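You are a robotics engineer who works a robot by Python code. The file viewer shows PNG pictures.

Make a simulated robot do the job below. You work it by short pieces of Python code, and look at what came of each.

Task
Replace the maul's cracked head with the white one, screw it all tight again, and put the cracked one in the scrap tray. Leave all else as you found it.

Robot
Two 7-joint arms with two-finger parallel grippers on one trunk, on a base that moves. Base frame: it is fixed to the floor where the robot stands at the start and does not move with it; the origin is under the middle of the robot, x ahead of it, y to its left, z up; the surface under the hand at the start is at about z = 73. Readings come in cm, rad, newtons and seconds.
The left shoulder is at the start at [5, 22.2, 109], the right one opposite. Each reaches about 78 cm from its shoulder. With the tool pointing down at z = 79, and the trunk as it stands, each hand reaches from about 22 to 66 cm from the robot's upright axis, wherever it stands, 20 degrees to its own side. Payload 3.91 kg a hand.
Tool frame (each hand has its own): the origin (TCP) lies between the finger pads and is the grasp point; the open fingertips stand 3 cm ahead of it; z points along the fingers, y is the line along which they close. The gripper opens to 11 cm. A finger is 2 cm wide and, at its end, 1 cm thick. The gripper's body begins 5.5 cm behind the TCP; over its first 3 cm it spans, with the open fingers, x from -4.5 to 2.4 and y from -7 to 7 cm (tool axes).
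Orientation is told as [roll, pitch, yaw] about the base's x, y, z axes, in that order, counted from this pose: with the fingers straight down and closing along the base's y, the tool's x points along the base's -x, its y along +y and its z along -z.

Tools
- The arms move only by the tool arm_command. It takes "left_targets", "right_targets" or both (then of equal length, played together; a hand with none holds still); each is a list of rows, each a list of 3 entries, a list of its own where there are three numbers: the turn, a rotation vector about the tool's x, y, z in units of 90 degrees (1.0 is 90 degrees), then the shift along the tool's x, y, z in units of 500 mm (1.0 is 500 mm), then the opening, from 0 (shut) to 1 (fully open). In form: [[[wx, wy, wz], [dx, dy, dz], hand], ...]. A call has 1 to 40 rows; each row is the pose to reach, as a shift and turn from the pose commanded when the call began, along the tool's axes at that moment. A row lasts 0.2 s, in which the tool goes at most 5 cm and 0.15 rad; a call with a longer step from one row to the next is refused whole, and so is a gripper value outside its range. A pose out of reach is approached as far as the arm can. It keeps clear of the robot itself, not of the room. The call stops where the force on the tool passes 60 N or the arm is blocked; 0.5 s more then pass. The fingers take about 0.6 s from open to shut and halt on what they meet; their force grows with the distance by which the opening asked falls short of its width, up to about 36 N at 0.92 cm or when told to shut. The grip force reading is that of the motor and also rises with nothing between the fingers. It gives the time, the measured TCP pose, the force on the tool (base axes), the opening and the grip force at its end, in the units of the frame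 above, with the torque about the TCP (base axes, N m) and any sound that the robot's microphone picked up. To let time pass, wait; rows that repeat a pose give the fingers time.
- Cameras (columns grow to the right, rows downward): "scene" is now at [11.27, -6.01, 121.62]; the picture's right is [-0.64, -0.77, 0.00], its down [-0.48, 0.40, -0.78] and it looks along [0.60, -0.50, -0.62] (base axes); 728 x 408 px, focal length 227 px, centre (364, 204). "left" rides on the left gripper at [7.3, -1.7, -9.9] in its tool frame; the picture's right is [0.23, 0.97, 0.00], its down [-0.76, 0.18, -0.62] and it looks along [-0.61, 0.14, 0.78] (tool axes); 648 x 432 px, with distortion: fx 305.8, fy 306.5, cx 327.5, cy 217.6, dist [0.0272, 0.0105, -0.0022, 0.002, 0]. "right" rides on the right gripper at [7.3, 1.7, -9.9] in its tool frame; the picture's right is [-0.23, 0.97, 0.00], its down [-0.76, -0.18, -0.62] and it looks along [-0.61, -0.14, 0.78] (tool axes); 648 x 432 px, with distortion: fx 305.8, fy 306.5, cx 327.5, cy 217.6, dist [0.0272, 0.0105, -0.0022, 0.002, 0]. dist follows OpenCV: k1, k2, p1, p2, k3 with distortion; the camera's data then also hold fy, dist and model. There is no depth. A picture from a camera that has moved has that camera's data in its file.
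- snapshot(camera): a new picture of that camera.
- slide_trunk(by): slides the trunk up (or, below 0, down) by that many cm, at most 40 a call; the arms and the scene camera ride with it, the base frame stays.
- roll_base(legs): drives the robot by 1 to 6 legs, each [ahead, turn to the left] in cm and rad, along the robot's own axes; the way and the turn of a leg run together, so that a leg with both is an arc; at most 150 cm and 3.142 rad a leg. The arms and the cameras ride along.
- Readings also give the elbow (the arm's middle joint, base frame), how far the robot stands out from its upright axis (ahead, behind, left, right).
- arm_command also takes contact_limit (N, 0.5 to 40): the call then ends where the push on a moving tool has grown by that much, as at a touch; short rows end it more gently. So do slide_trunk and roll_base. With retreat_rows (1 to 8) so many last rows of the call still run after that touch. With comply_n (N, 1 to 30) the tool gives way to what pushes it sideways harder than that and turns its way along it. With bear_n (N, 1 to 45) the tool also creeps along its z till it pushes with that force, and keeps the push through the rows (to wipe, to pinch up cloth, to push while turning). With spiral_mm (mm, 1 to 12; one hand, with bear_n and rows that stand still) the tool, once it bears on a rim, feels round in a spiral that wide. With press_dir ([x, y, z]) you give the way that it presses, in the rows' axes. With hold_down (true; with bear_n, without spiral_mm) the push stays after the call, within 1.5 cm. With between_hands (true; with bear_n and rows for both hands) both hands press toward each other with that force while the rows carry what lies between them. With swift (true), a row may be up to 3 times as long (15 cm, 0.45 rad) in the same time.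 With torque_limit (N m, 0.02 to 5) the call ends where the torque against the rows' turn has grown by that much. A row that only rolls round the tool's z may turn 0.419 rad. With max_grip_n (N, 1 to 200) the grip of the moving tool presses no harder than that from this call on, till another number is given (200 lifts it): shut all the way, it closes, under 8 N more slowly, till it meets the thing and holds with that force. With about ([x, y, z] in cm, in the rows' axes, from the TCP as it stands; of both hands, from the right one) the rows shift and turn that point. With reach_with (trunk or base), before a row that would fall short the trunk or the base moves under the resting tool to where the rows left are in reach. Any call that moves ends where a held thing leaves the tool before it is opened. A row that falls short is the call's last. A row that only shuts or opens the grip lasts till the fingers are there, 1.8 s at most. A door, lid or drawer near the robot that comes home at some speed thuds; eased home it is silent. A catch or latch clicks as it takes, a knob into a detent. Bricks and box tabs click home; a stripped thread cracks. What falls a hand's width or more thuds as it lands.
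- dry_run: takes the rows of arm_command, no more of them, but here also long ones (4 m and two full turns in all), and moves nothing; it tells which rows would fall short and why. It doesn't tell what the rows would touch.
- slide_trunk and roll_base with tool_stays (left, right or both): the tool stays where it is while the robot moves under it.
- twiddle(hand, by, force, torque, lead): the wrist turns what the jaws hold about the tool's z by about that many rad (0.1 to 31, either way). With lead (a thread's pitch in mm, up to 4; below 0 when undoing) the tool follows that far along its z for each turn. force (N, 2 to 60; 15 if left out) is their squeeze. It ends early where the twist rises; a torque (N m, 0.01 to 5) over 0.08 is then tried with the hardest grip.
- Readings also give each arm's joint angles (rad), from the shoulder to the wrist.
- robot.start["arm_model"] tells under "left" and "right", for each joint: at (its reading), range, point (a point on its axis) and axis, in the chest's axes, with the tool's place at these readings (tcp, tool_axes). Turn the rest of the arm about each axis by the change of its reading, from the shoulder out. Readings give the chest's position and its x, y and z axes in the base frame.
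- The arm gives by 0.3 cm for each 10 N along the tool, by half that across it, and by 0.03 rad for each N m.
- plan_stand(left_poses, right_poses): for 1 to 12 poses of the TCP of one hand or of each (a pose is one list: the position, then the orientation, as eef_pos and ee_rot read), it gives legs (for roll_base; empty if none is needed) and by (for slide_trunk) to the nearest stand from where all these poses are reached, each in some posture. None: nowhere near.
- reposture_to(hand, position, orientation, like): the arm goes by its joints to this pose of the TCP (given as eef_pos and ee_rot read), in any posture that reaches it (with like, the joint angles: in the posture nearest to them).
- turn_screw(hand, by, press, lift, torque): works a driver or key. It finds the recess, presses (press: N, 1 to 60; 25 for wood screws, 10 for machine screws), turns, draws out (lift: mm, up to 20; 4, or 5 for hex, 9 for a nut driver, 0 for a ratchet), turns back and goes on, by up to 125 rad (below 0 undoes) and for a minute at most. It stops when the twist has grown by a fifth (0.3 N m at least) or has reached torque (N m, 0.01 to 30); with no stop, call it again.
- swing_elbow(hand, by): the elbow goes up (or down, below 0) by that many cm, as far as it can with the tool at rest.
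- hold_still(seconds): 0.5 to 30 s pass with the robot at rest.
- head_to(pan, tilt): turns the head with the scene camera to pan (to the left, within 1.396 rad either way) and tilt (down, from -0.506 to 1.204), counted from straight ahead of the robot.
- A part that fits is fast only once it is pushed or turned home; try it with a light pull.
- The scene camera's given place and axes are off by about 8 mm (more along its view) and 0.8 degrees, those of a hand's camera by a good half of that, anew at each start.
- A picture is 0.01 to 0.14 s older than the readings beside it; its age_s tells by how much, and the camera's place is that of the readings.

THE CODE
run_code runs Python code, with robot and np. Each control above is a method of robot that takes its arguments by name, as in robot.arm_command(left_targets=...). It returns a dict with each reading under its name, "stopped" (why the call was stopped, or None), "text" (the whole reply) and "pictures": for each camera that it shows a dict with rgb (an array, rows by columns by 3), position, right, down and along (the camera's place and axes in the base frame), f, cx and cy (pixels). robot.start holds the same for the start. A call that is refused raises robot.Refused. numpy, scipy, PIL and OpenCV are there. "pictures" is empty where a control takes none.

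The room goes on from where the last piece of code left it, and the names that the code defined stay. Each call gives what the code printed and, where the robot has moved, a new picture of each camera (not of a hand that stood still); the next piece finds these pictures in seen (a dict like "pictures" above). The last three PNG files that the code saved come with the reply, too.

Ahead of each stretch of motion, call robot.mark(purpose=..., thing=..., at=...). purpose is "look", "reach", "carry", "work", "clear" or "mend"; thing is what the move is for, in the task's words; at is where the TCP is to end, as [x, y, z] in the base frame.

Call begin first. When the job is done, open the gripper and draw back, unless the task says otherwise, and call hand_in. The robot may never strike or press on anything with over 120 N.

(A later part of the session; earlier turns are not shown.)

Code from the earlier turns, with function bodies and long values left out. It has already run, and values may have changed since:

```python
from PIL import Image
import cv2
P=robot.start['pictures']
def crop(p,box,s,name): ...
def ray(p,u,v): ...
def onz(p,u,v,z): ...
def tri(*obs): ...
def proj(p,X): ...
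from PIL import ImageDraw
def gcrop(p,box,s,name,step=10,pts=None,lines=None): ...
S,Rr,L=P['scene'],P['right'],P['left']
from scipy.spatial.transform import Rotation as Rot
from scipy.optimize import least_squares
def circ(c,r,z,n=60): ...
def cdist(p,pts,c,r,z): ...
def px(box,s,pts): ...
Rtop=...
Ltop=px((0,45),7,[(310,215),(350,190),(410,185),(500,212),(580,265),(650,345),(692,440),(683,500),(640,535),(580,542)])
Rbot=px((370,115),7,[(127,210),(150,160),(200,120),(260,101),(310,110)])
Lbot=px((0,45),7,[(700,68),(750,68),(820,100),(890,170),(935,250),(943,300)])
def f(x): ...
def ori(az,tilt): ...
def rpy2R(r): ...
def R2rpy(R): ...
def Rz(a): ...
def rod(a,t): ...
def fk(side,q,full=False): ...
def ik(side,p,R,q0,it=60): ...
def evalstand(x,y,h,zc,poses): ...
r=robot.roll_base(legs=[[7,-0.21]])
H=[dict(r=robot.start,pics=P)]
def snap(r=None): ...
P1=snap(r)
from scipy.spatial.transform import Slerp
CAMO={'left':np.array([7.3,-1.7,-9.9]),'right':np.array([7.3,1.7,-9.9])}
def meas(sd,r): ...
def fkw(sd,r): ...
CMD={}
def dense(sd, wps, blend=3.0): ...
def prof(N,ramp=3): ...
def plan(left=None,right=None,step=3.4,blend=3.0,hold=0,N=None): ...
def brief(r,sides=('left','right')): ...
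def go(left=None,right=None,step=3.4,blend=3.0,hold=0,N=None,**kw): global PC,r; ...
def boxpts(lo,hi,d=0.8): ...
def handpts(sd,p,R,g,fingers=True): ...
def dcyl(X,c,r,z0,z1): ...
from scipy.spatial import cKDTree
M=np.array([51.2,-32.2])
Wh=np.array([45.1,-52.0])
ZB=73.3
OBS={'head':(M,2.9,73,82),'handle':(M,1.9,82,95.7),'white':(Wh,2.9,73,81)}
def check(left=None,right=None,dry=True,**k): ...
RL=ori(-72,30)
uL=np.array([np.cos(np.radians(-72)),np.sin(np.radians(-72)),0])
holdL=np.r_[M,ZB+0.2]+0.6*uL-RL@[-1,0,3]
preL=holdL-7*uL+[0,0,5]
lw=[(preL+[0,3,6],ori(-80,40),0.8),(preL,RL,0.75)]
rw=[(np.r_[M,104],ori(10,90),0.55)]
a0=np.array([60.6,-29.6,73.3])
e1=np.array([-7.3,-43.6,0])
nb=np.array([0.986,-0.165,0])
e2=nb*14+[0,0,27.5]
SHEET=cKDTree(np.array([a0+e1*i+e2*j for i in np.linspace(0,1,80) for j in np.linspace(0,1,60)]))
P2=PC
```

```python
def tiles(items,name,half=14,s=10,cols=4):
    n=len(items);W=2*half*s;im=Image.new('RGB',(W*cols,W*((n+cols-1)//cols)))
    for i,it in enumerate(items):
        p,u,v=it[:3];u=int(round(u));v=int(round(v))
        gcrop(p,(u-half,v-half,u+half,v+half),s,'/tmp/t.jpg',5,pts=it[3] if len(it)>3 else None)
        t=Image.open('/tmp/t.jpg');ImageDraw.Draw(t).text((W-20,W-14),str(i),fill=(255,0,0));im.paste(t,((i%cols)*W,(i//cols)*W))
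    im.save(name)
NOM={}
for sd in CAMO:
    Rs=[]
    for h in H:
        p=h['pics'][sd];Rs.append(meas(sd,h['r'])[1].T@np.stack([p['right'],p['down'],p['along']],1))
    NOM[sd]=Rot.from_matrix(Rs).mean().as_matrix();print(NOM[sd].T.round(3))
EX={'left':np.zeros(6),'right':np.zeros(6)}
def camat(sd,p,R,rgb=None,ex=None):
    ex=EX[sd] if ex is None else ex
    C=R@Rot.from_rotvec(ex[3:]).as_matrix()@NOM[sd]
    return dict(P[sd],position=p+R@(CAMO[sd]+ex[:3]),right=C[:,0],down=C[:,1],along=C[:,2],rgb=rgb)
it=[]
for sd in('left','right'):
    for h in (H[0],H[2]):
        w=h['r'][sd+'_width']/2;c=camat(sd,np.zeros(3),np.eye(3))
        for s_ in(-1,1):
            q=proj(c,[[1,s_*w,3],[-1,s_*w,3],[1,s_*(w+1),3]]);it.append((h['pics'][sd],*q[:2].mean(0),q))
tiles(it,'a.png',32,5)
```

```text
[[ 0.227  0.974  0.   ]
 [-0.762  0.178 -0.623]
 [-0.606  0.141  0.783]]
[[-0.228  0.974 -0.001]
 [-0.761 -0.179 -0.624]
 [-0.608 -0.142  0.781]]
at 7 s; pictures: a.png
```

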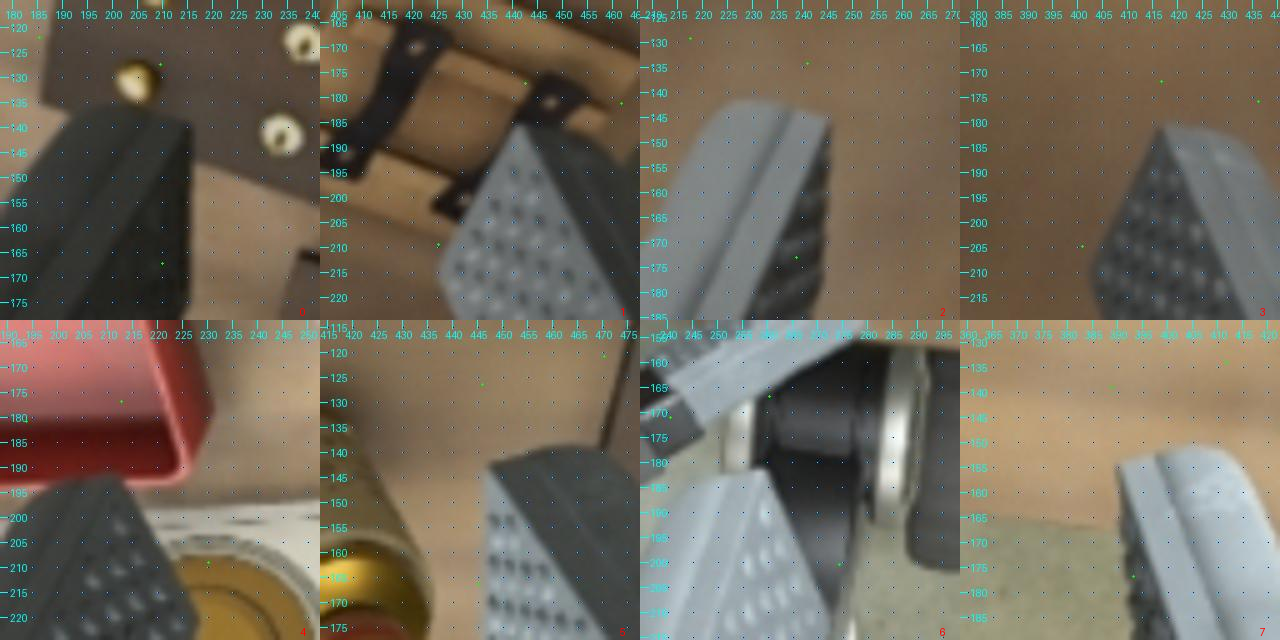

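```python
L0,L1,L2=[h['pics']['left'] for h in H[:3]];R_0,R_1,R_2=[h['pics']['right'] for h in H[:3]]
tiles([(L2,136,294),(L2,245,307),(L2,469,337),(L2,551,348),(R_2,96,374),(R_2,185,361),(R_2,430,331),(R_2,553,318)],'a.png',20,8)
tiles([(L1,271,28),(L1,347,45),(L1,330,142),(L1,264,132),(L1,364,90),(R_1,563,31),(R_1,544,132),(R_2,245,129),(R_2,239,4),(R_2,128,75),(R_1,344,164),(R_2,511,128)],'b.png',16,10)
tiles([(L2,219,106),(L0,130,137),(L1,218,232),(L0,130,217),(R_0,458,254),(L1,315,153),(L0,238,165),(R_0,519,175),(R_1,603,128),(L2,26,316),(L1,306,203),(R_1,586,182)],'c.png',16,10)
```

```text
at 7 s; pictures: a.png, b.png, c.png
```

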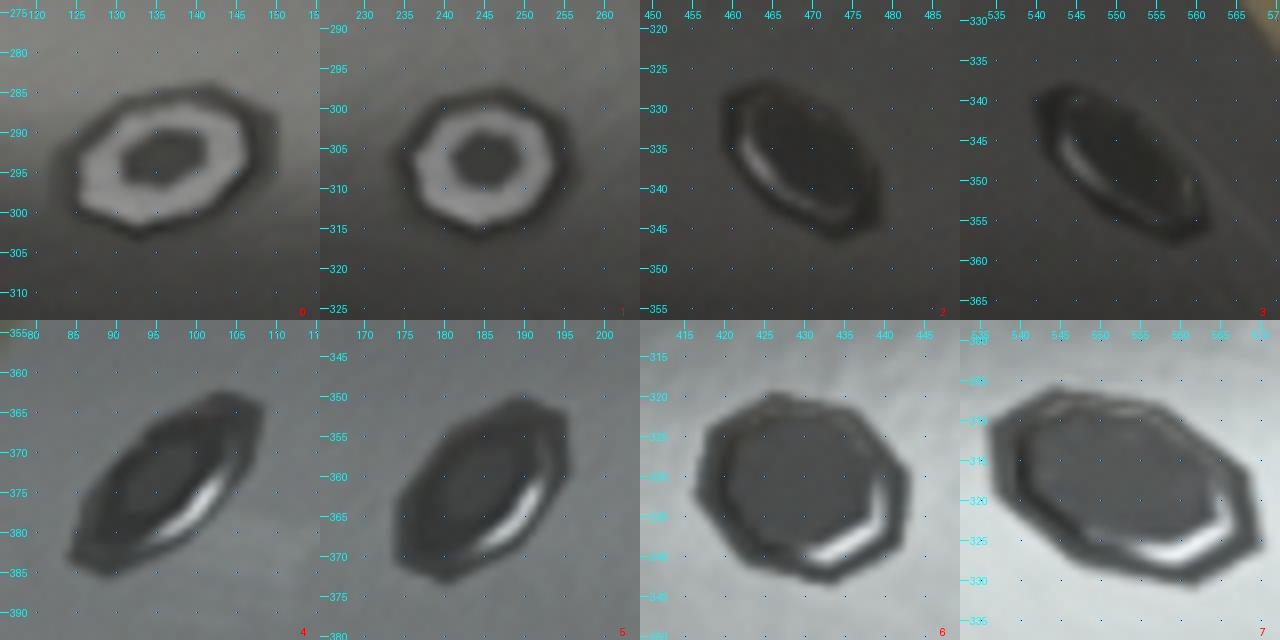

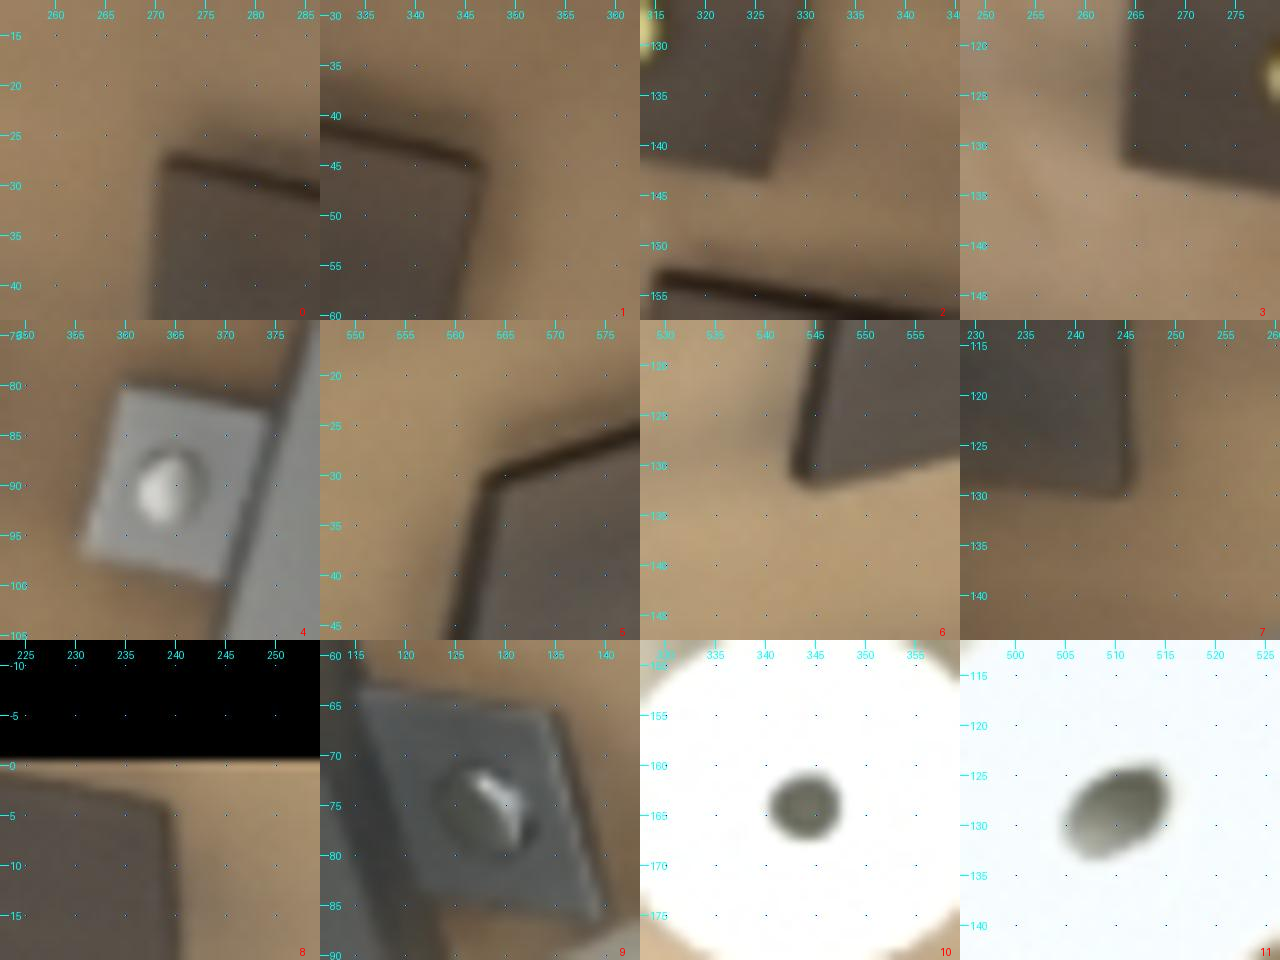

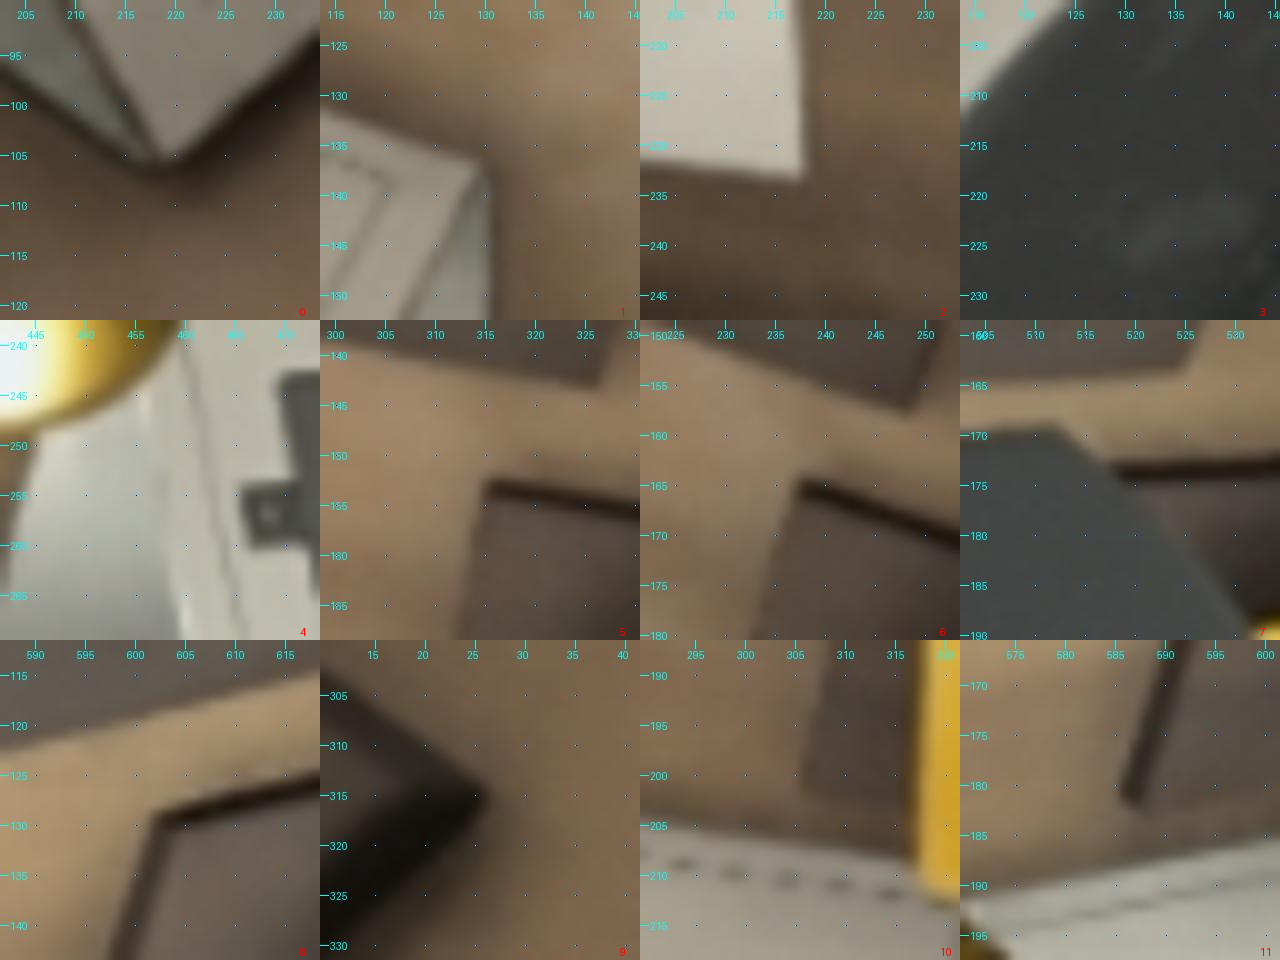

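```python
def fused(i,sd):
    h=H[i];p,R=meas(sd,h['r']);c=h['pics'][sd];pf,Rf=fkw(sd,h['r'])
    Rc=np.stack([c['right'],c['down'],c['along']],1)@NOM[sd].T
    Rm=Rot.from_matrix([R,Rc,Rf]).mean().as_matrix()
    return (p+c['position']-Rm@CAMO[sd]+pf)/3,Rm
a=np.array([-0.607,0.1415,0.782]);a/=np.linalg.norm(a);rr=np.array([a[1],-a[0],0]);rr/=np.linalg.norm(rr)
NOM['left']=np.stack([rr,np.cross(a,rr),a],1);a=a*[1,-1,1];rr=rr*[-1,1,1];NOM['right']=np.stack([rr,np.cross(a,rr),a],1)
l,g='left','right'
PT={'A':[(0,g,486.2,79),(0,l,199.3,40.6),(1,l,270.5,28.2),(1,g,564.3,31.3),(2,g,244.3,130.2)],
'B':[(0,g,561.8,73.7),(0,l,273,74.5),(1,l,346.8,46)],'C':[(0,g,525,163.5),(0,l,248.3,157.8),(1,l,326.3,143.3)],
'D':[(0,l,185.5,135.3),(1,l,263.5,131.8),(1,g,544.6,132.5),(2,g,238.6,3.8)],
'E':[(0,g,574,107.5),(0,l,288,118),(1,l,364.3,90),(2,g,128,75.5)],
'W':[(0,g,271.8,159.3),(1,g,343.9,164.2),(2,g,510,128.6)],'S':[(2,l,219,105.7),(0,l,129.3,136.8)],
'Q':[(1,l,314.8,154.2),(0,l,236.8,166.2),(1,g,603,130.3),(2,l,17.5,314.2)]}
# (view, camera, hand seen, x sign, y sign, u, v, sigma)
FT=[(0,l,l,1,-1,216,139.5,1),(0,l,l,1,1,441,185.3,1),(0,l,l,-1,-1,215.5,175,3),(0,l,l,-1,1,425,216,2),(2,l,l,1,-1,245.7,145.3,1),(2,l,l,1,1,417,180.5,1),(2,l,l,-1,1,402,209,2),
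(0,g,g,1,-1,211.5,191,1),(0,g,g,1,1,446.5,142.5,1),(0,g,g,-1,-1,228,221,2),(0,g,g,-1,1,446,181,2),(2,g,g,1,-1,259.7,181.3,1),(2,g,g,1,1,389.7,154.5,1),(2,g,l,1,-1,259,48.5,1),(2,g,l,1,1,295,129.5,1),(2,g,l,-1,1,290,126.5,1.5)]
SC=[(2,l,l,0,136,293.6),(2,l,l,1,245.2,306.9),(2,l,l,2,468.8,336.5),(2,l,l,3,550.8,347.8),(2,g,g,0,96.2,374),(2,g,g,1,184.7,361.6),(2,g,g,2,429.6,331.5),(2,g,g,3,552.8,318.3),
(2,g,l,0,168.8,93),(2,g,l,1,184.3,115.5),(2,g,l,2,216.8,162.7),(2,g,l,3,228.3,179.3)]
bL2=((275,0),6);bR2=((285,28),8);bR0=((370,115),7);bL1=((0,55),5)
CI={'coltop':[(2,l,px(*bL2,[(285,190),(300,262),(340,335),(400,395),(480,445),(570,474),(660,480),(740,468),(800,440)]))],
'colbot':[(2,l,px(*bL2,[(268,270),(290,365),(350,445),(430,505),(520,542),(620,553),(720,535),(780,495)]))],
'headch':[(2,l,px(*bL2,[(210,280),(225,375),(280,470),(370,550),(480,600),(600,618),(700,608),(790,565)])),(2,g,px(*bR2,[(128,430),(160,310),(240,222),(355,188),(470,220),(555,320),(587,430),(565,540)])),(0,g,Rtop),(0,l,Ltop),(1,l,px(*bL1,[(735,180),(790,157),(860,170),(930,225),(968,300),(955,360)]))],
'hanbot':[(2,l,px(*bL2,[(430,110),(450,185),(510,255),(590,293),(670,304),(745,288)])),(0,g,px(*bR0,[(275,445),(310,405),(360,392),(400,400)])),(0,l,px((0,45),7,[(340,315),(400,312),(470,345),(520,400),(537,450)]))],
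'headbot':[(2,l,px(*bL2,[(135,930),(190,1000),(270,1050),(360,1068),(440,1060)]))],
'foot':[(2,l,px(*bL2,[(105,900),(130,985),(190,1062),(270,1103),(340,1112),(420,1100),(480,1062)])),(2,g,px(*bR2,[(250,103),(300,70),(355,60),(420,73),(470,110)])),(0,g,Rbot),(0,l,Lbot),(1,l,px(*bL1,[(905,68),(950,62),(1010,85),(1055,140),(1068,200)]))],
'nutbot':[(2,g,px(*bR2,[(215,715),(280,665),(355,648),(440,668),(500,715)])),(0,g,px(*bR0,[(392,775),(430,730),(490,705),(550,708)])),(1,l,px(*bL1,[(530,425),(590,430),(650,465),(692,520)]))],
'nuttop':[(2,g,px(*bR2,[(142,920),(170,830),(250,755),(360,726),(470,755),(545,835),(570,920),(555,1000),(160,1010)])),(0,g,px(*bR0,[(450,805),(520,772),(585,772),(630,810)])),(1,l,px(*bL1,[(435,495),(470,462),(535,465),(600,500),(645,560),(650,600)]))]}
def pj(c,X):
    X=np.atleast_2d(X)-c['position'];z=X@c['along'];x=X@c['right']/z;y=X@c['down']/z
    if 'dist' not in c: return np.stack([c['cx']+c['f']*x,c['cy']+c['f']*y],1)
    k1,k2,p1,p2,_=c['dist'];r2=x*x+y*y;k=1+k1*r2+k2*r2*r2
    return np.stack([c['cx']+c['f']*(x*k+2*p1*x*y+p2*(r2+2*x*x)),c['cy']+c['fy']*(y*k+p1*(r2+2*y*y)+2*p2*x*y)],1)
KK=np.array([[305.8,0,327.5],[0,306.5,217.6],[0,0,1]])
def und(pts): return np.c_[cv2.undistortPoints(np.array(pts,float)[:,None],KK,L['dist'])[:,0],np.ones(len(pts))]
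def cres(c,pts,ctr,rad,z):
    C=np.stack([c['right'],c['down'],c['along']],1);n=und(pts)
    def F(n):
        d=n@C.T;X=c['position']+d*((z-c['position'][2])/d[:,2])[:,None];return np.linalg.norm(X[:,:2]-ctr,axis=1)-rad
    f0=F(n);return f0/np.hypot(F(n+[1/306,0,0])-f0,F(n+[0,1/306,0])-f0)
init={'exleft':np.zeros(6),'exright':np.zeros(6),'ft':np.array([0.95,0,2.85]),'sc':np.array([2.3,4.6,2.6,-6.5]),'M':M.copy(),
'c_coltop':[2.45,82.7],'c_colbot':[2.45,82.1],'c_headch':[2.8,81.9],'c_hanbot':[1.4,83.2],'c_headbot':[2.8,74.5],'c_foot':[2.8,73.3],'c_nutbot':[1.9,93.7],'c_nuttop':[1.9,95.3]}
def BA(init):
    views=sorted({(o[0],o[1]) for v in PT.values() for o in v}|{(o[0],o[1]) for v in CI.values() for o in v}|{(o[0],o[k]) for o in FT+SC for k in(1,2)})
    FU={v:fused(*v) for v in views};I=dict(init)
    for v in views:I.setdefault(v,np.zeros(6))
    for k,o in PT.items():I.setdefault(k,tri(*[(H[i]['pics'][sd],u,v) for i,sd,u,v in o])[0])
    keys=list(I);idx=np.cumsum([0]+[len(I[k]) for k in keys]);un=lambda x:{k:x[idx[i]:idx[i+1]] for i,k in enumerate(keys)}
    def res(x,parts=False):
        D=un(x);o={}
        T={v:(FU[v][0]+D[v][:3],Rot.from_rotvec(D[v][3:]).as_matrix()@FU[v][1]) for v in views}
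        C={v:camat(v[1],*T[v],ex=D['ex'+v[1]]) for v in views}
        o['prior']=np.concatenate([D['ex'+s]/np.r_[[.35]*3,[.007]*3] for s in(l,g)]+[D[v]/np.r_[[.05]*3,[.0012]*3] for v in views]+[(D['ft']-[.95,0,2.9])/[.1,.1,.25]])
        o['same']=np.array([D['A'][2]-D[k][2] for k in 'BCD']+[D['c_headch'][0]-D['c_headbot'][0],D['c_coltop'][0]-D['c_colbot'][0],D['c_nuttop'][0]-D['c_nutbot'][0]])/.02
        for k,ob in PT.items():o[k]=np.concatenate([pj(C[i,sd],D[k])[0]-[u,v] for i,sd,u,v in ob])/.5
        f=D['ft'];o['ft']=np.concatenate([(pj(C[i,c],T[i,s][0]+T[i,s][1]@[a*f[0],b*(H[i]['r'][s+'_width']/2+f[1]),f[2]])[0]-[u,v])/sg for i,c,s,a,b,u,v,sg in FT])
        f=D['sc'];o['sc']=np.concatenate([(pj(C[i,c],T[i,s][0]+T[i,s][1]@[f[0],[-f[1],-f[2],f[2],f[1]][j],f[3]])[0]-[u,v])/.6 for i,c,s,j,u,v in SC])
        for k,ob in CI.items():o[k]=np.concatenate([cres(C[i,sd],p,D['M'],*D['c_'+k]) for i,sd,p in ob])/.7
        return o if parts else np.concatenate(list(o.values()))
    s=least_squares(res,np.concatenate([np.array(I[k],float) for k in keys]),x_scale='jac',loss='soft_l1',f_scale=2)
    D=un(s.x);E=un(np.sqrt(np.diag(np.linalg.pinv(s.jac.T@s.jac))))
    print({k:round(float(np.sqrt((v**2).mean())),2) for k,v in res(s.x,True).items()})
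    for k in keys:print(k,D[k].round(3),'+-',E[k].round(3))
    return D
D=BA(init)
```

```text
{'prior': 0.6, 'same': 0.17, 'A': 0.79, 'B': 0.28, 'C': 0.51, 'D': 0.55, 'E': 0.43, 'W': 0.17, 'S': 0.34, 'Q': 0.35, 'ft': 0.41, 'sc': 0.27, 'coltop': 0.55, 'colbot': 0.31, 'headch': 0.58, 'hanbot': 0.31, 'headbot': 0.22, 'foot': 0.44, 'nutbot': 0.43, 'nuttop': 0.55}
exleft [ 0.641 -0.444 -0.272 -0.011 -0.003 -0.003] +- [0.048 0.024 0.09  0.001 0.002 0.002]
exright [ 0.604  0.151  0.337  0.    -0.005 -0.   ] +- [0.05  0.019 0.089 0.001 0.002 0.001]
ft [0.979 0.073 2.96 ] +- [0.027 0.026 0.078]
sc [ 2.343  4.589  2.517 -6.416] +- [0.048 0.031 0.018 0.083]
M [ 50.685 -32.225] +- [0.033 0.035]
c_coltop [ 2.35  82.884] +- [0.025 0.081]
c_colbot [ 2.353 82.167] +- [0.025 0.082]
c_headch [ 2.791 81.957] +- [0.015 0.078]
c_hanbot [ 1.424 83.587] +- [0.029 0.082]
c_headbot [ 2.791 74.443] +- [0.025 0.107]
c_foot [ 2.744 73.15 ] +- [0.033 0.12 ]
c_nutbot [ 1.693 93.68 ] +- [0.024 0.094]
c_nuttop [ 1.7   95.259] +- [0.016 0.085]
(0, 'left') [-0.029  0.016 -0.008  0.     0.     0.   ] +- [0.045 0.045 0.045 0.001 0.001 0.001]
(0, 'right') [-0.001  0.008 -0.03  -0.     0.    -0.001] +- [0.043 0.041 0.045 0.001 0.001 0.001]
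(1, 'left') [ 0.022 -0.016  0.036 -0.    -0.     0.   ] +- [0.041 0.041 0.045 0.001 0.001 0.001]
(1, 'right') [ 0.002 -0.001  0.013  0.    -0.    -0.   ] +- [0.045 0.045 0.047 0.001 0.001 0.001]
(2, 'left') [-0.023  0.006  0.03   0.    -0.    -0.   ] +- [0.037 0.045 0.045 0.001 0.001 0.001]
(2, 'right') [ 0.029 -0.013 -0.042 -0.     0.     0.001] +- [0.045 0.039 0.044 0.001 0.001 0.001]
A [ 43.12  -20.406  73.607] +- [0.047 0.051 0.103]
B [ 44.883 -10.672  73.607] +- [0.058 0.064 0.104]
C [ 58.444 -13.077  73.609] +- [0.08  0.071 0.105]
D [ 56.764 -22.858  73.607] +- [0.053 0.056 0.103]
E [50.371 -7.786 73.5  ] +- [0.059 0.074 0.132]
W [ 44.476 -51.828  80.774] +- [0.058 0.063 0.122]
S [ 59.381 -31.486  73.173] +- [0.347 0.408 0.656]
Q [ 60.492 -14.906  73.462] +- [0.101 0.061 0.17 ]
at 7 s; pictures: none, as the robot has not moved
```

```python
EX={'left':D['exleft'],'right':D['exright']};M=D['M'].copy();Wh=D['W'][:2].copy();ZB=73.2
OBS={'head':(M,2.8,73,82.2),'handle':(M,1.85,82,95.9),'white':(Wh,2.8,73,80.8)}
for sd in CMD:
    p,R=fused(2,sd);p=p+D[2,sd][:3];print(sd,(p-CMD[sd][0]).round(2),Rot.from_matrix(R@CMD[sd][1].T).as_rotvec().round(4));CMD[sd][0]=p
holdL=np.r_[M,ZB+0.28]+0.6*uL-RL@[-1,0,3]
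lw=[(holdL-1.0*uL+[0,0,1.5],RL,0.68),(holdL,RL,0.62)]
check(lw,dry=False,step=2)
robot.mark(purpose='reach',thing='maul',at=holdL.round(1).tolist())
go(lw,step=2,blend=1)
def cam(sd,i=-1): return camat(sd,*fused(i,sd),H[i]['pics'][sd]['rgb'])
def over(c,circles,box,s,name,pts=None): gcrop(c,box,s,name,lines=[pj(c,circ(*k)) for k in circles],pts=pts)
MC=[(M,*D['c_'+k]) for k in CI]
over(cam('left'),MC[:6],(200,0,500,280),4,'a.png')
```

```text
left [0.12 0.06 0.06] [-0.0007  0.0022 -0.0039]
right [0.06 0.03 0.02] [ 0.004  -0.0021 -0.0006]
7 rows {'hands': (9.84, 1), 'left-bench': (0.28, 6), 'left-head': (0.61, 6), 'left-handle': (2.03, 6), 'left-white': (14.11, 6), 'left-sheet': (5.03, 6)}
t 8.9 stopped: None trunk [-33.2, 15.0]
left pos [ 50.1  -30.93  75.83] cmd [ 50.22 -30.8   75.85] fk [ 50.06 -30.78  75.77] dR [-0.005 -0.001 -0.005] 
   F [0.1, 0.3, 0.1] T [-0.01, -0.02, -0.02] w 6.75 grip 0.0 q [0.984, -0.014, -1.581, 1.162, -2.63, 0.346, 0.585] elbow [40.09, 12.4, 92.71]
right pos [ 51.2  -32.17 104.03] cmd [ 51.26 -32.17 104.02] fk [ 51.23 -32.1  104.  ] dR [ 0.005 -0.003  0.002] 
   F [-0.4, 0.2, 0.2] T [0.0, -0.01, 0.02] w 6.1 grip 0.2 q [-0.897, 2.559, 0.965, 1.415, -0.995, 1.487, 0.246] elbow [23.97, -42.62, 124.0]
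  >> left joints allow a turn about the tool's z of: [4.014, -2.094]
at 9 s; pictures: scene, left, a.png
```

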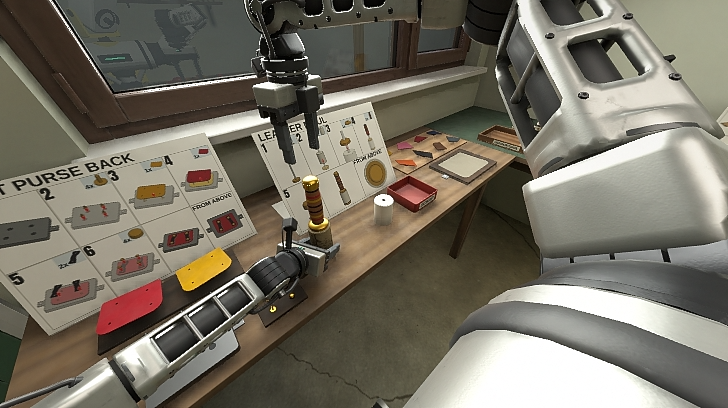

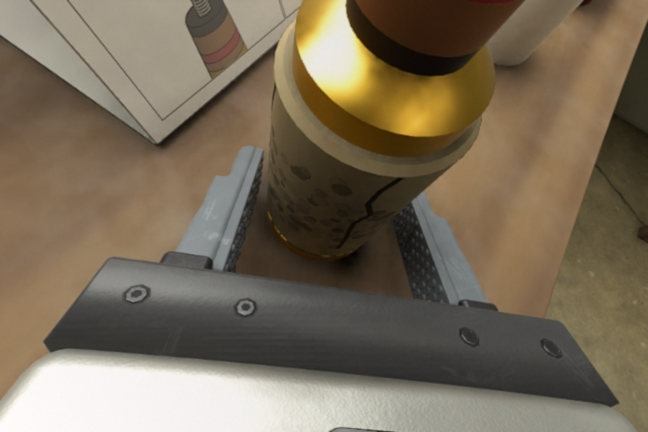

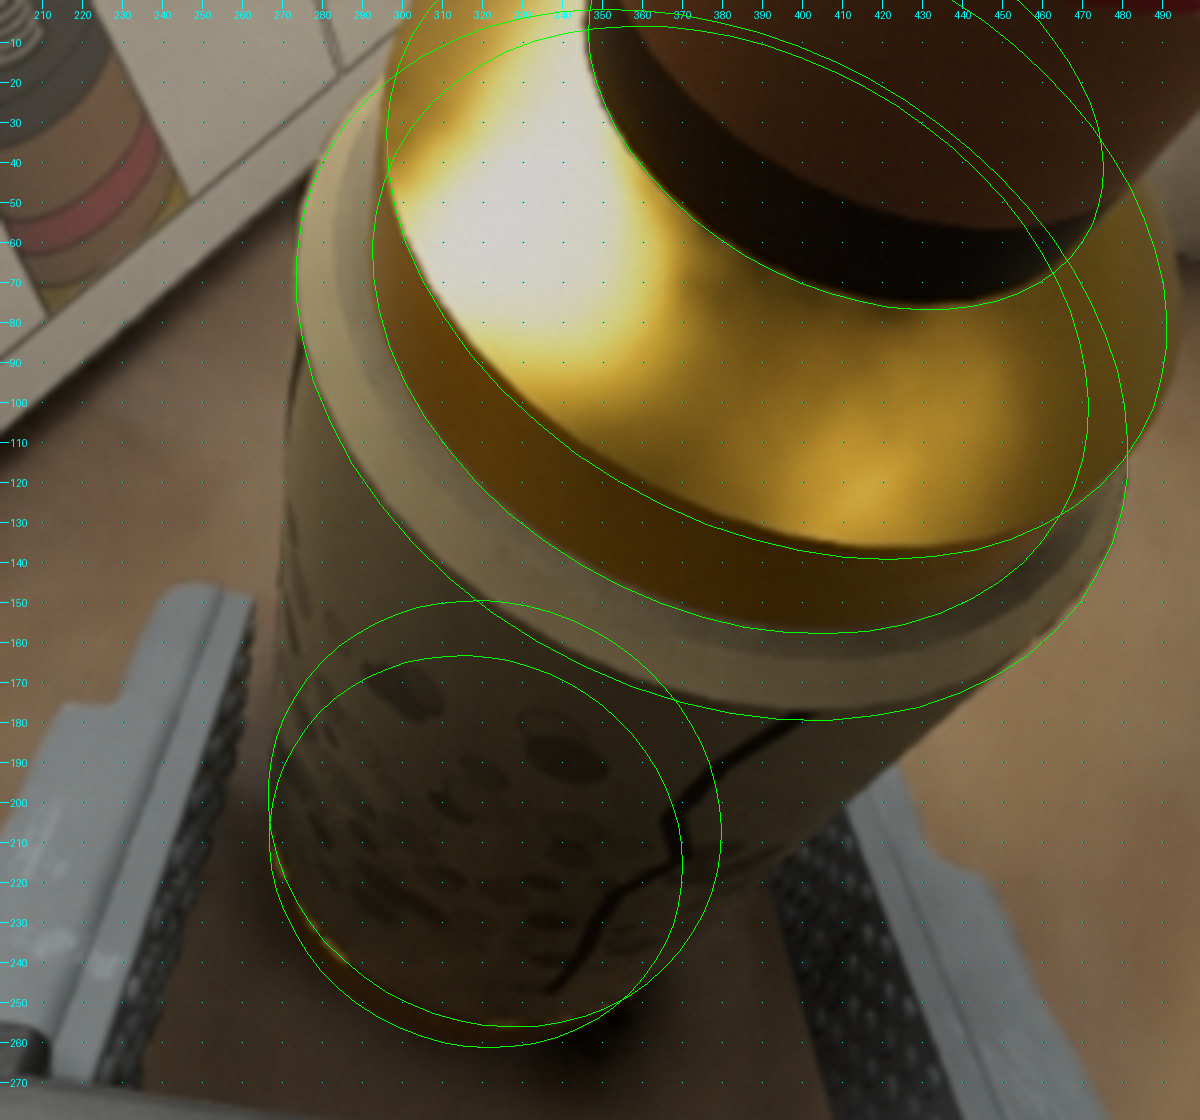

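```python
def sync(sd,k=1.0,i=-1):
    p,R=fused(i,sd);CMD[sd][0]=CMD[sd][0]+k*(p-CMD[sd][0]);CMD[sd][1]=Rot.from_rotvec(k*Rot.from_matrix(R@CMD[sd][1].T).as_rotvec()).as_matrix()@CMD[sd][1]
print(fused(-1,l)[0]);sync(l,0.8);sync(g,0.8)
RN=ori(10,90);ZN=96.85
robot.mark(purpose='reach',thing="maul's nut",at=[*M.round(1),ZN])
go([(holdL,RL,0.55),(None,None,0.0),(None,None,0.0),(None,None,0.0)],[(np.r_[M,100.5],RN,0.47),(np.r_[M,ZN],RN,0.40)],step=2,blend=1)
over(cam('right'),MC[6:],(220,100,440,290),5,'a.png')
```

```text
[ 50.09878985 -30.89931001  75.79216046]
t 10.6 stopped: None trunk [-33.2, 15.0]
left pos [ 50.26 -30.92  75.81] cmd [ 50.22 -30.8   75.85] fk [ 50.25 -30.74  75.8 ] dR [ 0.007 -0.002  0.002] 
   F [-1.0, -0.8, -0.4] T [0.02, -0.02, -0.01] w 5.53 grip 36.5 q [0.986, -0.017, -1.578, 1.161, -2.634, 0.365, 0.586] elbow [39.92, 12.12, 92.89]
right pos [ 50.7  -32.37  96.75] cmd [ 50.68 -32.22  96.85] fk [ 50.7  -32.3   96.73] dR [-0.003  0.005 -0.003] 
   F [0.5, -0.2, 0.0] T [0.01, -0.02, 0.02] w 4.5 grip 0.0 q [-0.993, 2.525, 0.911, 1.524, -1.079, 1.332, 0.305] elbow [24.79, -43.61, 122.05]
  >> left joints allow a turn about the tool's z of: [4.189, -2.094]
  >> right joints allow a turn about the tool's z of: [2.618, -3.316]
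at 11 s; pictures: scene, right, left, a.png
```

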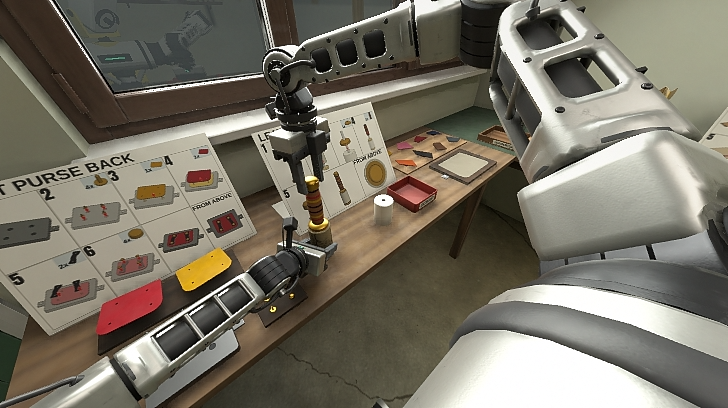

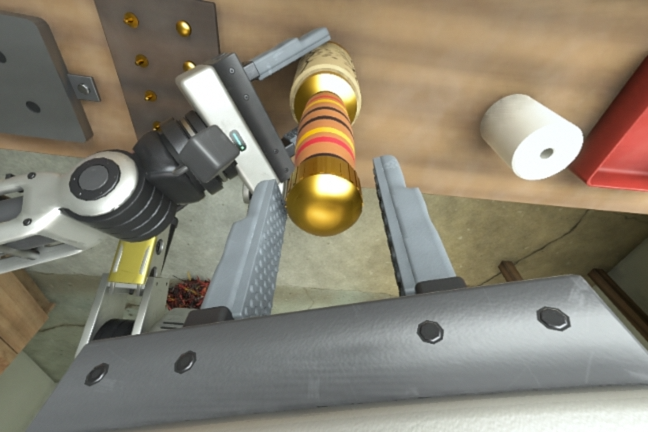

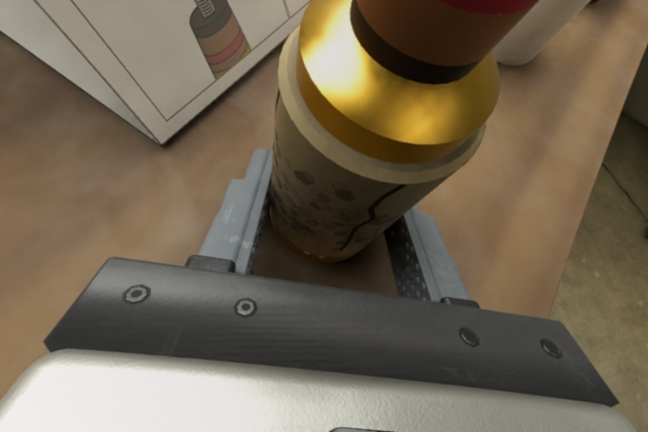

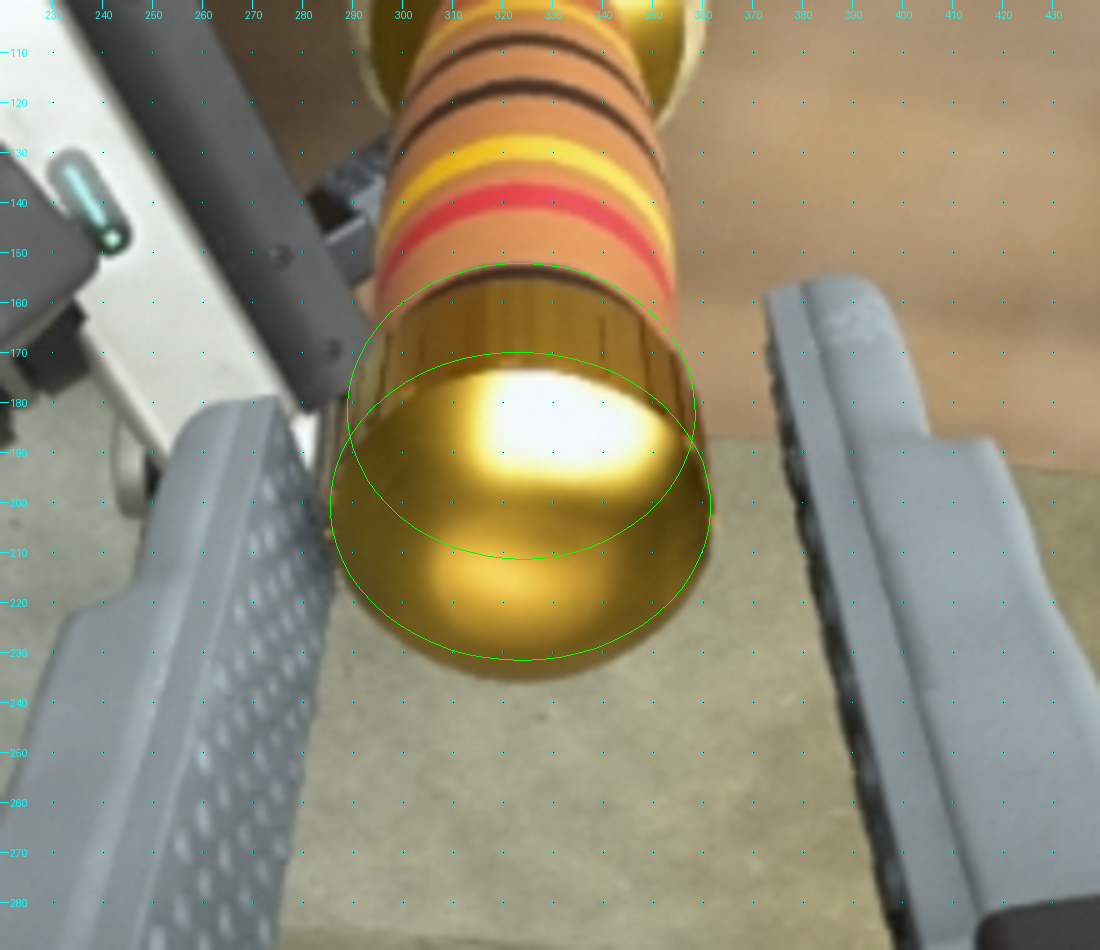

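```python
c=cam('right');b=((220,100),5)
top=px(*b,[(329,520),(345,450),(410,395),(520,368),(620,388),(690,445),(713,520),(700,580)]);bot=px(*b,[(400,325),(450,293),(520,279),(590,290),(640,320)])
s=least_squares(lambda x:np.r_[cres(c,top,x[:2],1.7,x[2]),cres(c,bot,x[:2],1.7,x[2]-1.58)],[*M,95.26]);print(s.x.round(2),s.fun.round(1))
s=least_squares(lambda x:np.r_[cres(c,top,x[:2],1.7,95.26),cres(c,bot,x[:2],1.7,95.26-1.58)],[*M]);print(s.x.round(2),s.fun.round(1))
p,R=fused(-1,g);print(p+R@[0,0,2.3],p,R[:,2]);nutc=s.x
```

```text
[ 50.62 -32.23  95.42] [ 0.1  1.2  0.4  0.2  0.6  0.7  0.1  0.1 -1.  -0.5 -0.3 -0.2 -0.6]
[ 50.54 -32.23] [ 0.7  1.5  0.3 -0.   0.5  0.7  0.5  0.8 -0.8 -0.4 -0.3 -0.1 -0.5]
[ 50.64983004 -32.38368241  94.47826096] [ 50.66266759 -32.37830992  96.77821886] [-0.00558154 -0.00233586 -0.99998169]
at 11 s; pictures: none, as the robot has not moved
```

```python
sync(g,0.9);iN0=len(H)-1
go(right=[(np.r_[50.6,-32.23,96.92],RN,0.35)],N=1)
iN0=len(H)-1
def act(fn,sd,gr=None,**k):
    global r,PC
    r=getattr(robot,fn)(**k);PC=snap(r)
    CMD[sd]=[*fused(-1,sd),r[sd+'_width']/11 if gr is None else gr];brief(r)
robot.mark(purpose='work',thing="maul's nut",at=[50.6,-32.2,97.5])
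act('twiddle',g,hand='right',by=-9.4,force=20,torque=1.2,lead=-1.25)
over(cam('right'),MC[6:],(220,100,440,290),5,'a.png')
```

```text
t 11.3 stopped: None trunk [-33.2, 15.0]
left pos [ 50.26 -30.92  75.81] cmd [ 50.22 -30.8   75.85] fk [ 50.22 -30.77  75.82] dR [ 0.007 -0.002  0.002] 
   F [-2.1, -2.0, 0.4] T [0.03, 0.0, -0.02] w 5.53 grip 36.3 q [0.986, -0.017, -1.578, 1.161, -2.632, 0.363, 0.586] elbow [39.92, 12.12, 92.89]
right pos [ 50.67 -32.24  96.89] cmd [ 50.6  -32.23  96.92] fk [ 50.65 -32.15  96.96] dR [ 0.004 -0.    -0.003] 
   F [-0.1, 0.1, 0.2] T [0.03, 0.0, 0.03] w 3.89 grip 0.0 q [-0.986, 2.52, 0.913, 1.534, -1.079, 1.326, 0.309] elbow [24.78, -44.0, 121.91]
  >> right joints allow a turn about the tool's z of: [2.618, -3.316]
t 36.7 stopped: None trunk [-33.3, 15.0]
left pos [ 50.29 -30.9   75.81] cmd [ 50.22 -30.8   75.85] fk [ 50.22 -30.76  75.83] dR [ 0.007 -0.002  0.002] 
   F [-0.2, -0.2, -1.0] T [-0.02, -0.03, -0.06] w 5.53 grip 35.9 q [0.986, -0.017, -1.578, 1.161, -2.632, 0.363, 0.586] elbow [39.92, 12.12, 92.89]
right pos [ 50.72 -32.23  97.41] cmd [ 50.72 -32.16  97.4 ] fk [ 50.73 -32.11  97.35] dR [ 0.001 -0.    -0.   ] 
   F [0.6, -0.6, 0.0] T [0.0, 0.0, 0.02] w 5.1 grip 0.1 q [-0.927, 2.559, 0.826, 1.534, -1.016, 1.281, 0.311] elbow [24.77, -42.67, 123.29]
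  >> fingers rolled: -9.407
  >> strokes: 5
at 37 s; pictures: scene, right, a.png
```

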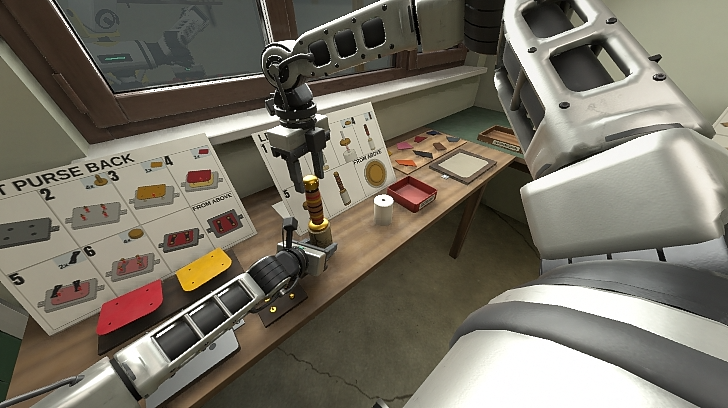

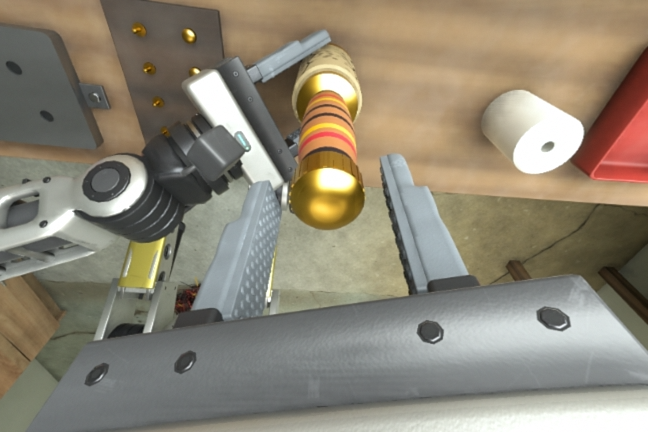

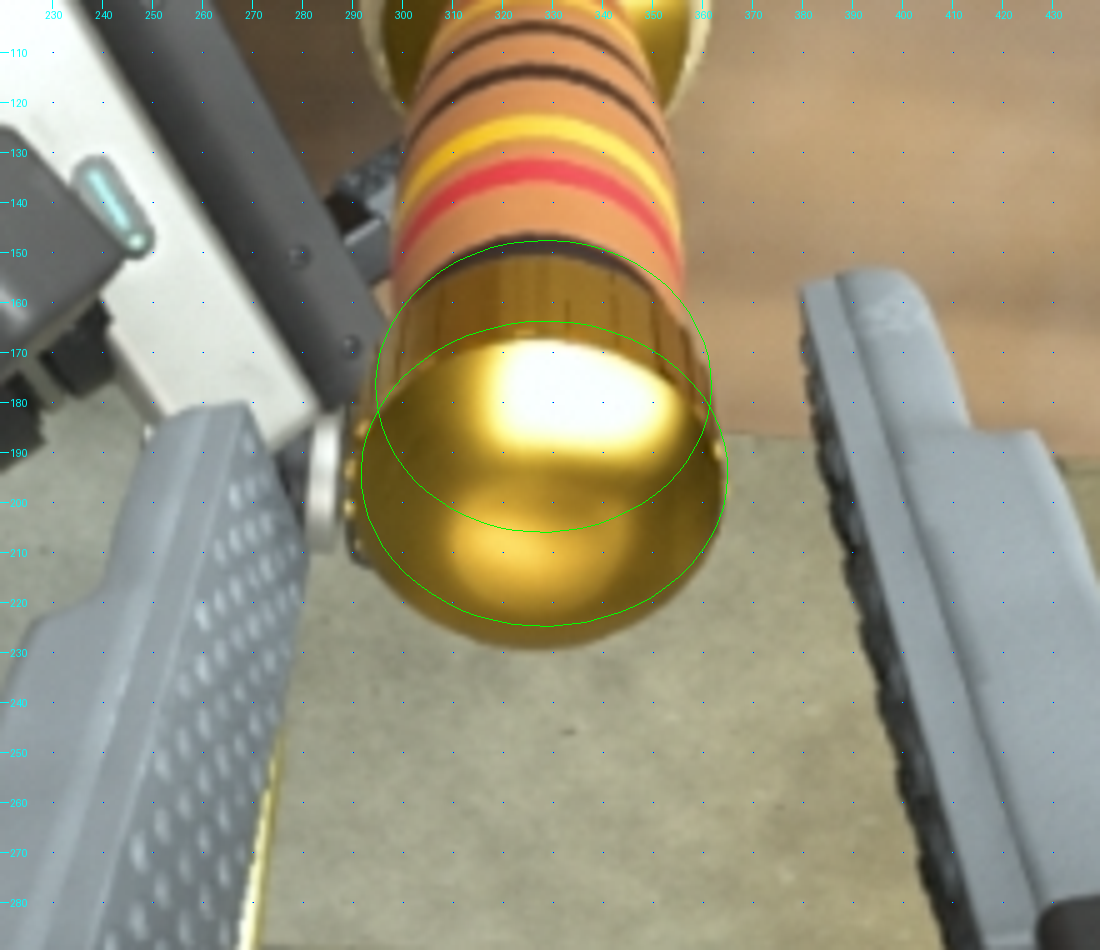

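```python
robot.mark(purpose='work',thing="maul's nut",at=[50.6,-32.2,97.8])
go(right=[(np.r_[50.63,-32.2,97.1],RN,0.37)],N=1)
act('twiddle',g,hand='right',by=-15,force=20,torque=1.2,lead=-1.25)
over(cam('right'),MC[6:],(220,100,440,290),5,'a.png')
gcrop(PC['scene'],(270,140,360,270),8,'b.png')
```

```text
t 37.5 stopped: None trunk [-33.3, 15.0]
left pos [ 50.29 -30.9   75.81] cmd [ 50.22 -30.8   75.85] fk [ 50.22 -30.76  75.83] dR [ 0.007 -0.002  0.002] 
   F [0.0, 1.2, 0.4] T [0.0, 0.03, -0.03] w 5.53 grip 35.9 q [0.986, -0.017, -1.578, 1.161, -2.632, 0.363, 0.586] elbow [39.92, 12.12, 92.89]
right pos [ 50.53 -32.23  97.03] cmd [ 50.63 -32.2   97.1 ] fk [ 50.6  -32.13  97.04] dR [-0.001  0.006 -0.002] 
   F [0.7, 0.0, -0.4] T [-0.02, -0.02, 0.04] w 4.01 grip 0.0 q [-0.935, 2.56, 0.826, 1.531, -1.014, 1.286, 0.279] elbow [24.97, -42.81, 123.18]
  >> right joints allow a turn about the tool's z of: [2.618, -3.316]
t 68.2 stopped: None trunk [-33.3, 14.9]
left pos [ 50.28 -30.9   75.81] cmd [ 50.22 -30.8   75.85] fk [ 50.22 -30.75  75.83] dR [ 0.007 -0.002  0.004] 
   F [0.8, 0.3, -0.3] T [0.0, 0.02, -0.01] w 5.52 grip 36.0 q [0.986, -0.017, -1.578, 1.161, -2.632, 0.363, 0.586] elbow [39.92, 12.12, 92.89]
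right pos [ 50.74 -32.19  97.55] cmd [ 50.65 -32.17  97.57] fk [ 50.64 -32.09  97.51] dR [-0.     0.001  0.001] 
   F [0.2, -0.4, 0.1] T [-0.02, 0.0, 0.01] w 5.09 grip 0.1 q [-1.04, 2.487, 1.023, 1.538, -1.157, 1.395, -2.093] elbow [24.98, -44.46, 120.51]
  >> fingers rolled: -14.992
  >> strokes: 6
at 68 s; pictures: scene, right, a.png, b.png
```

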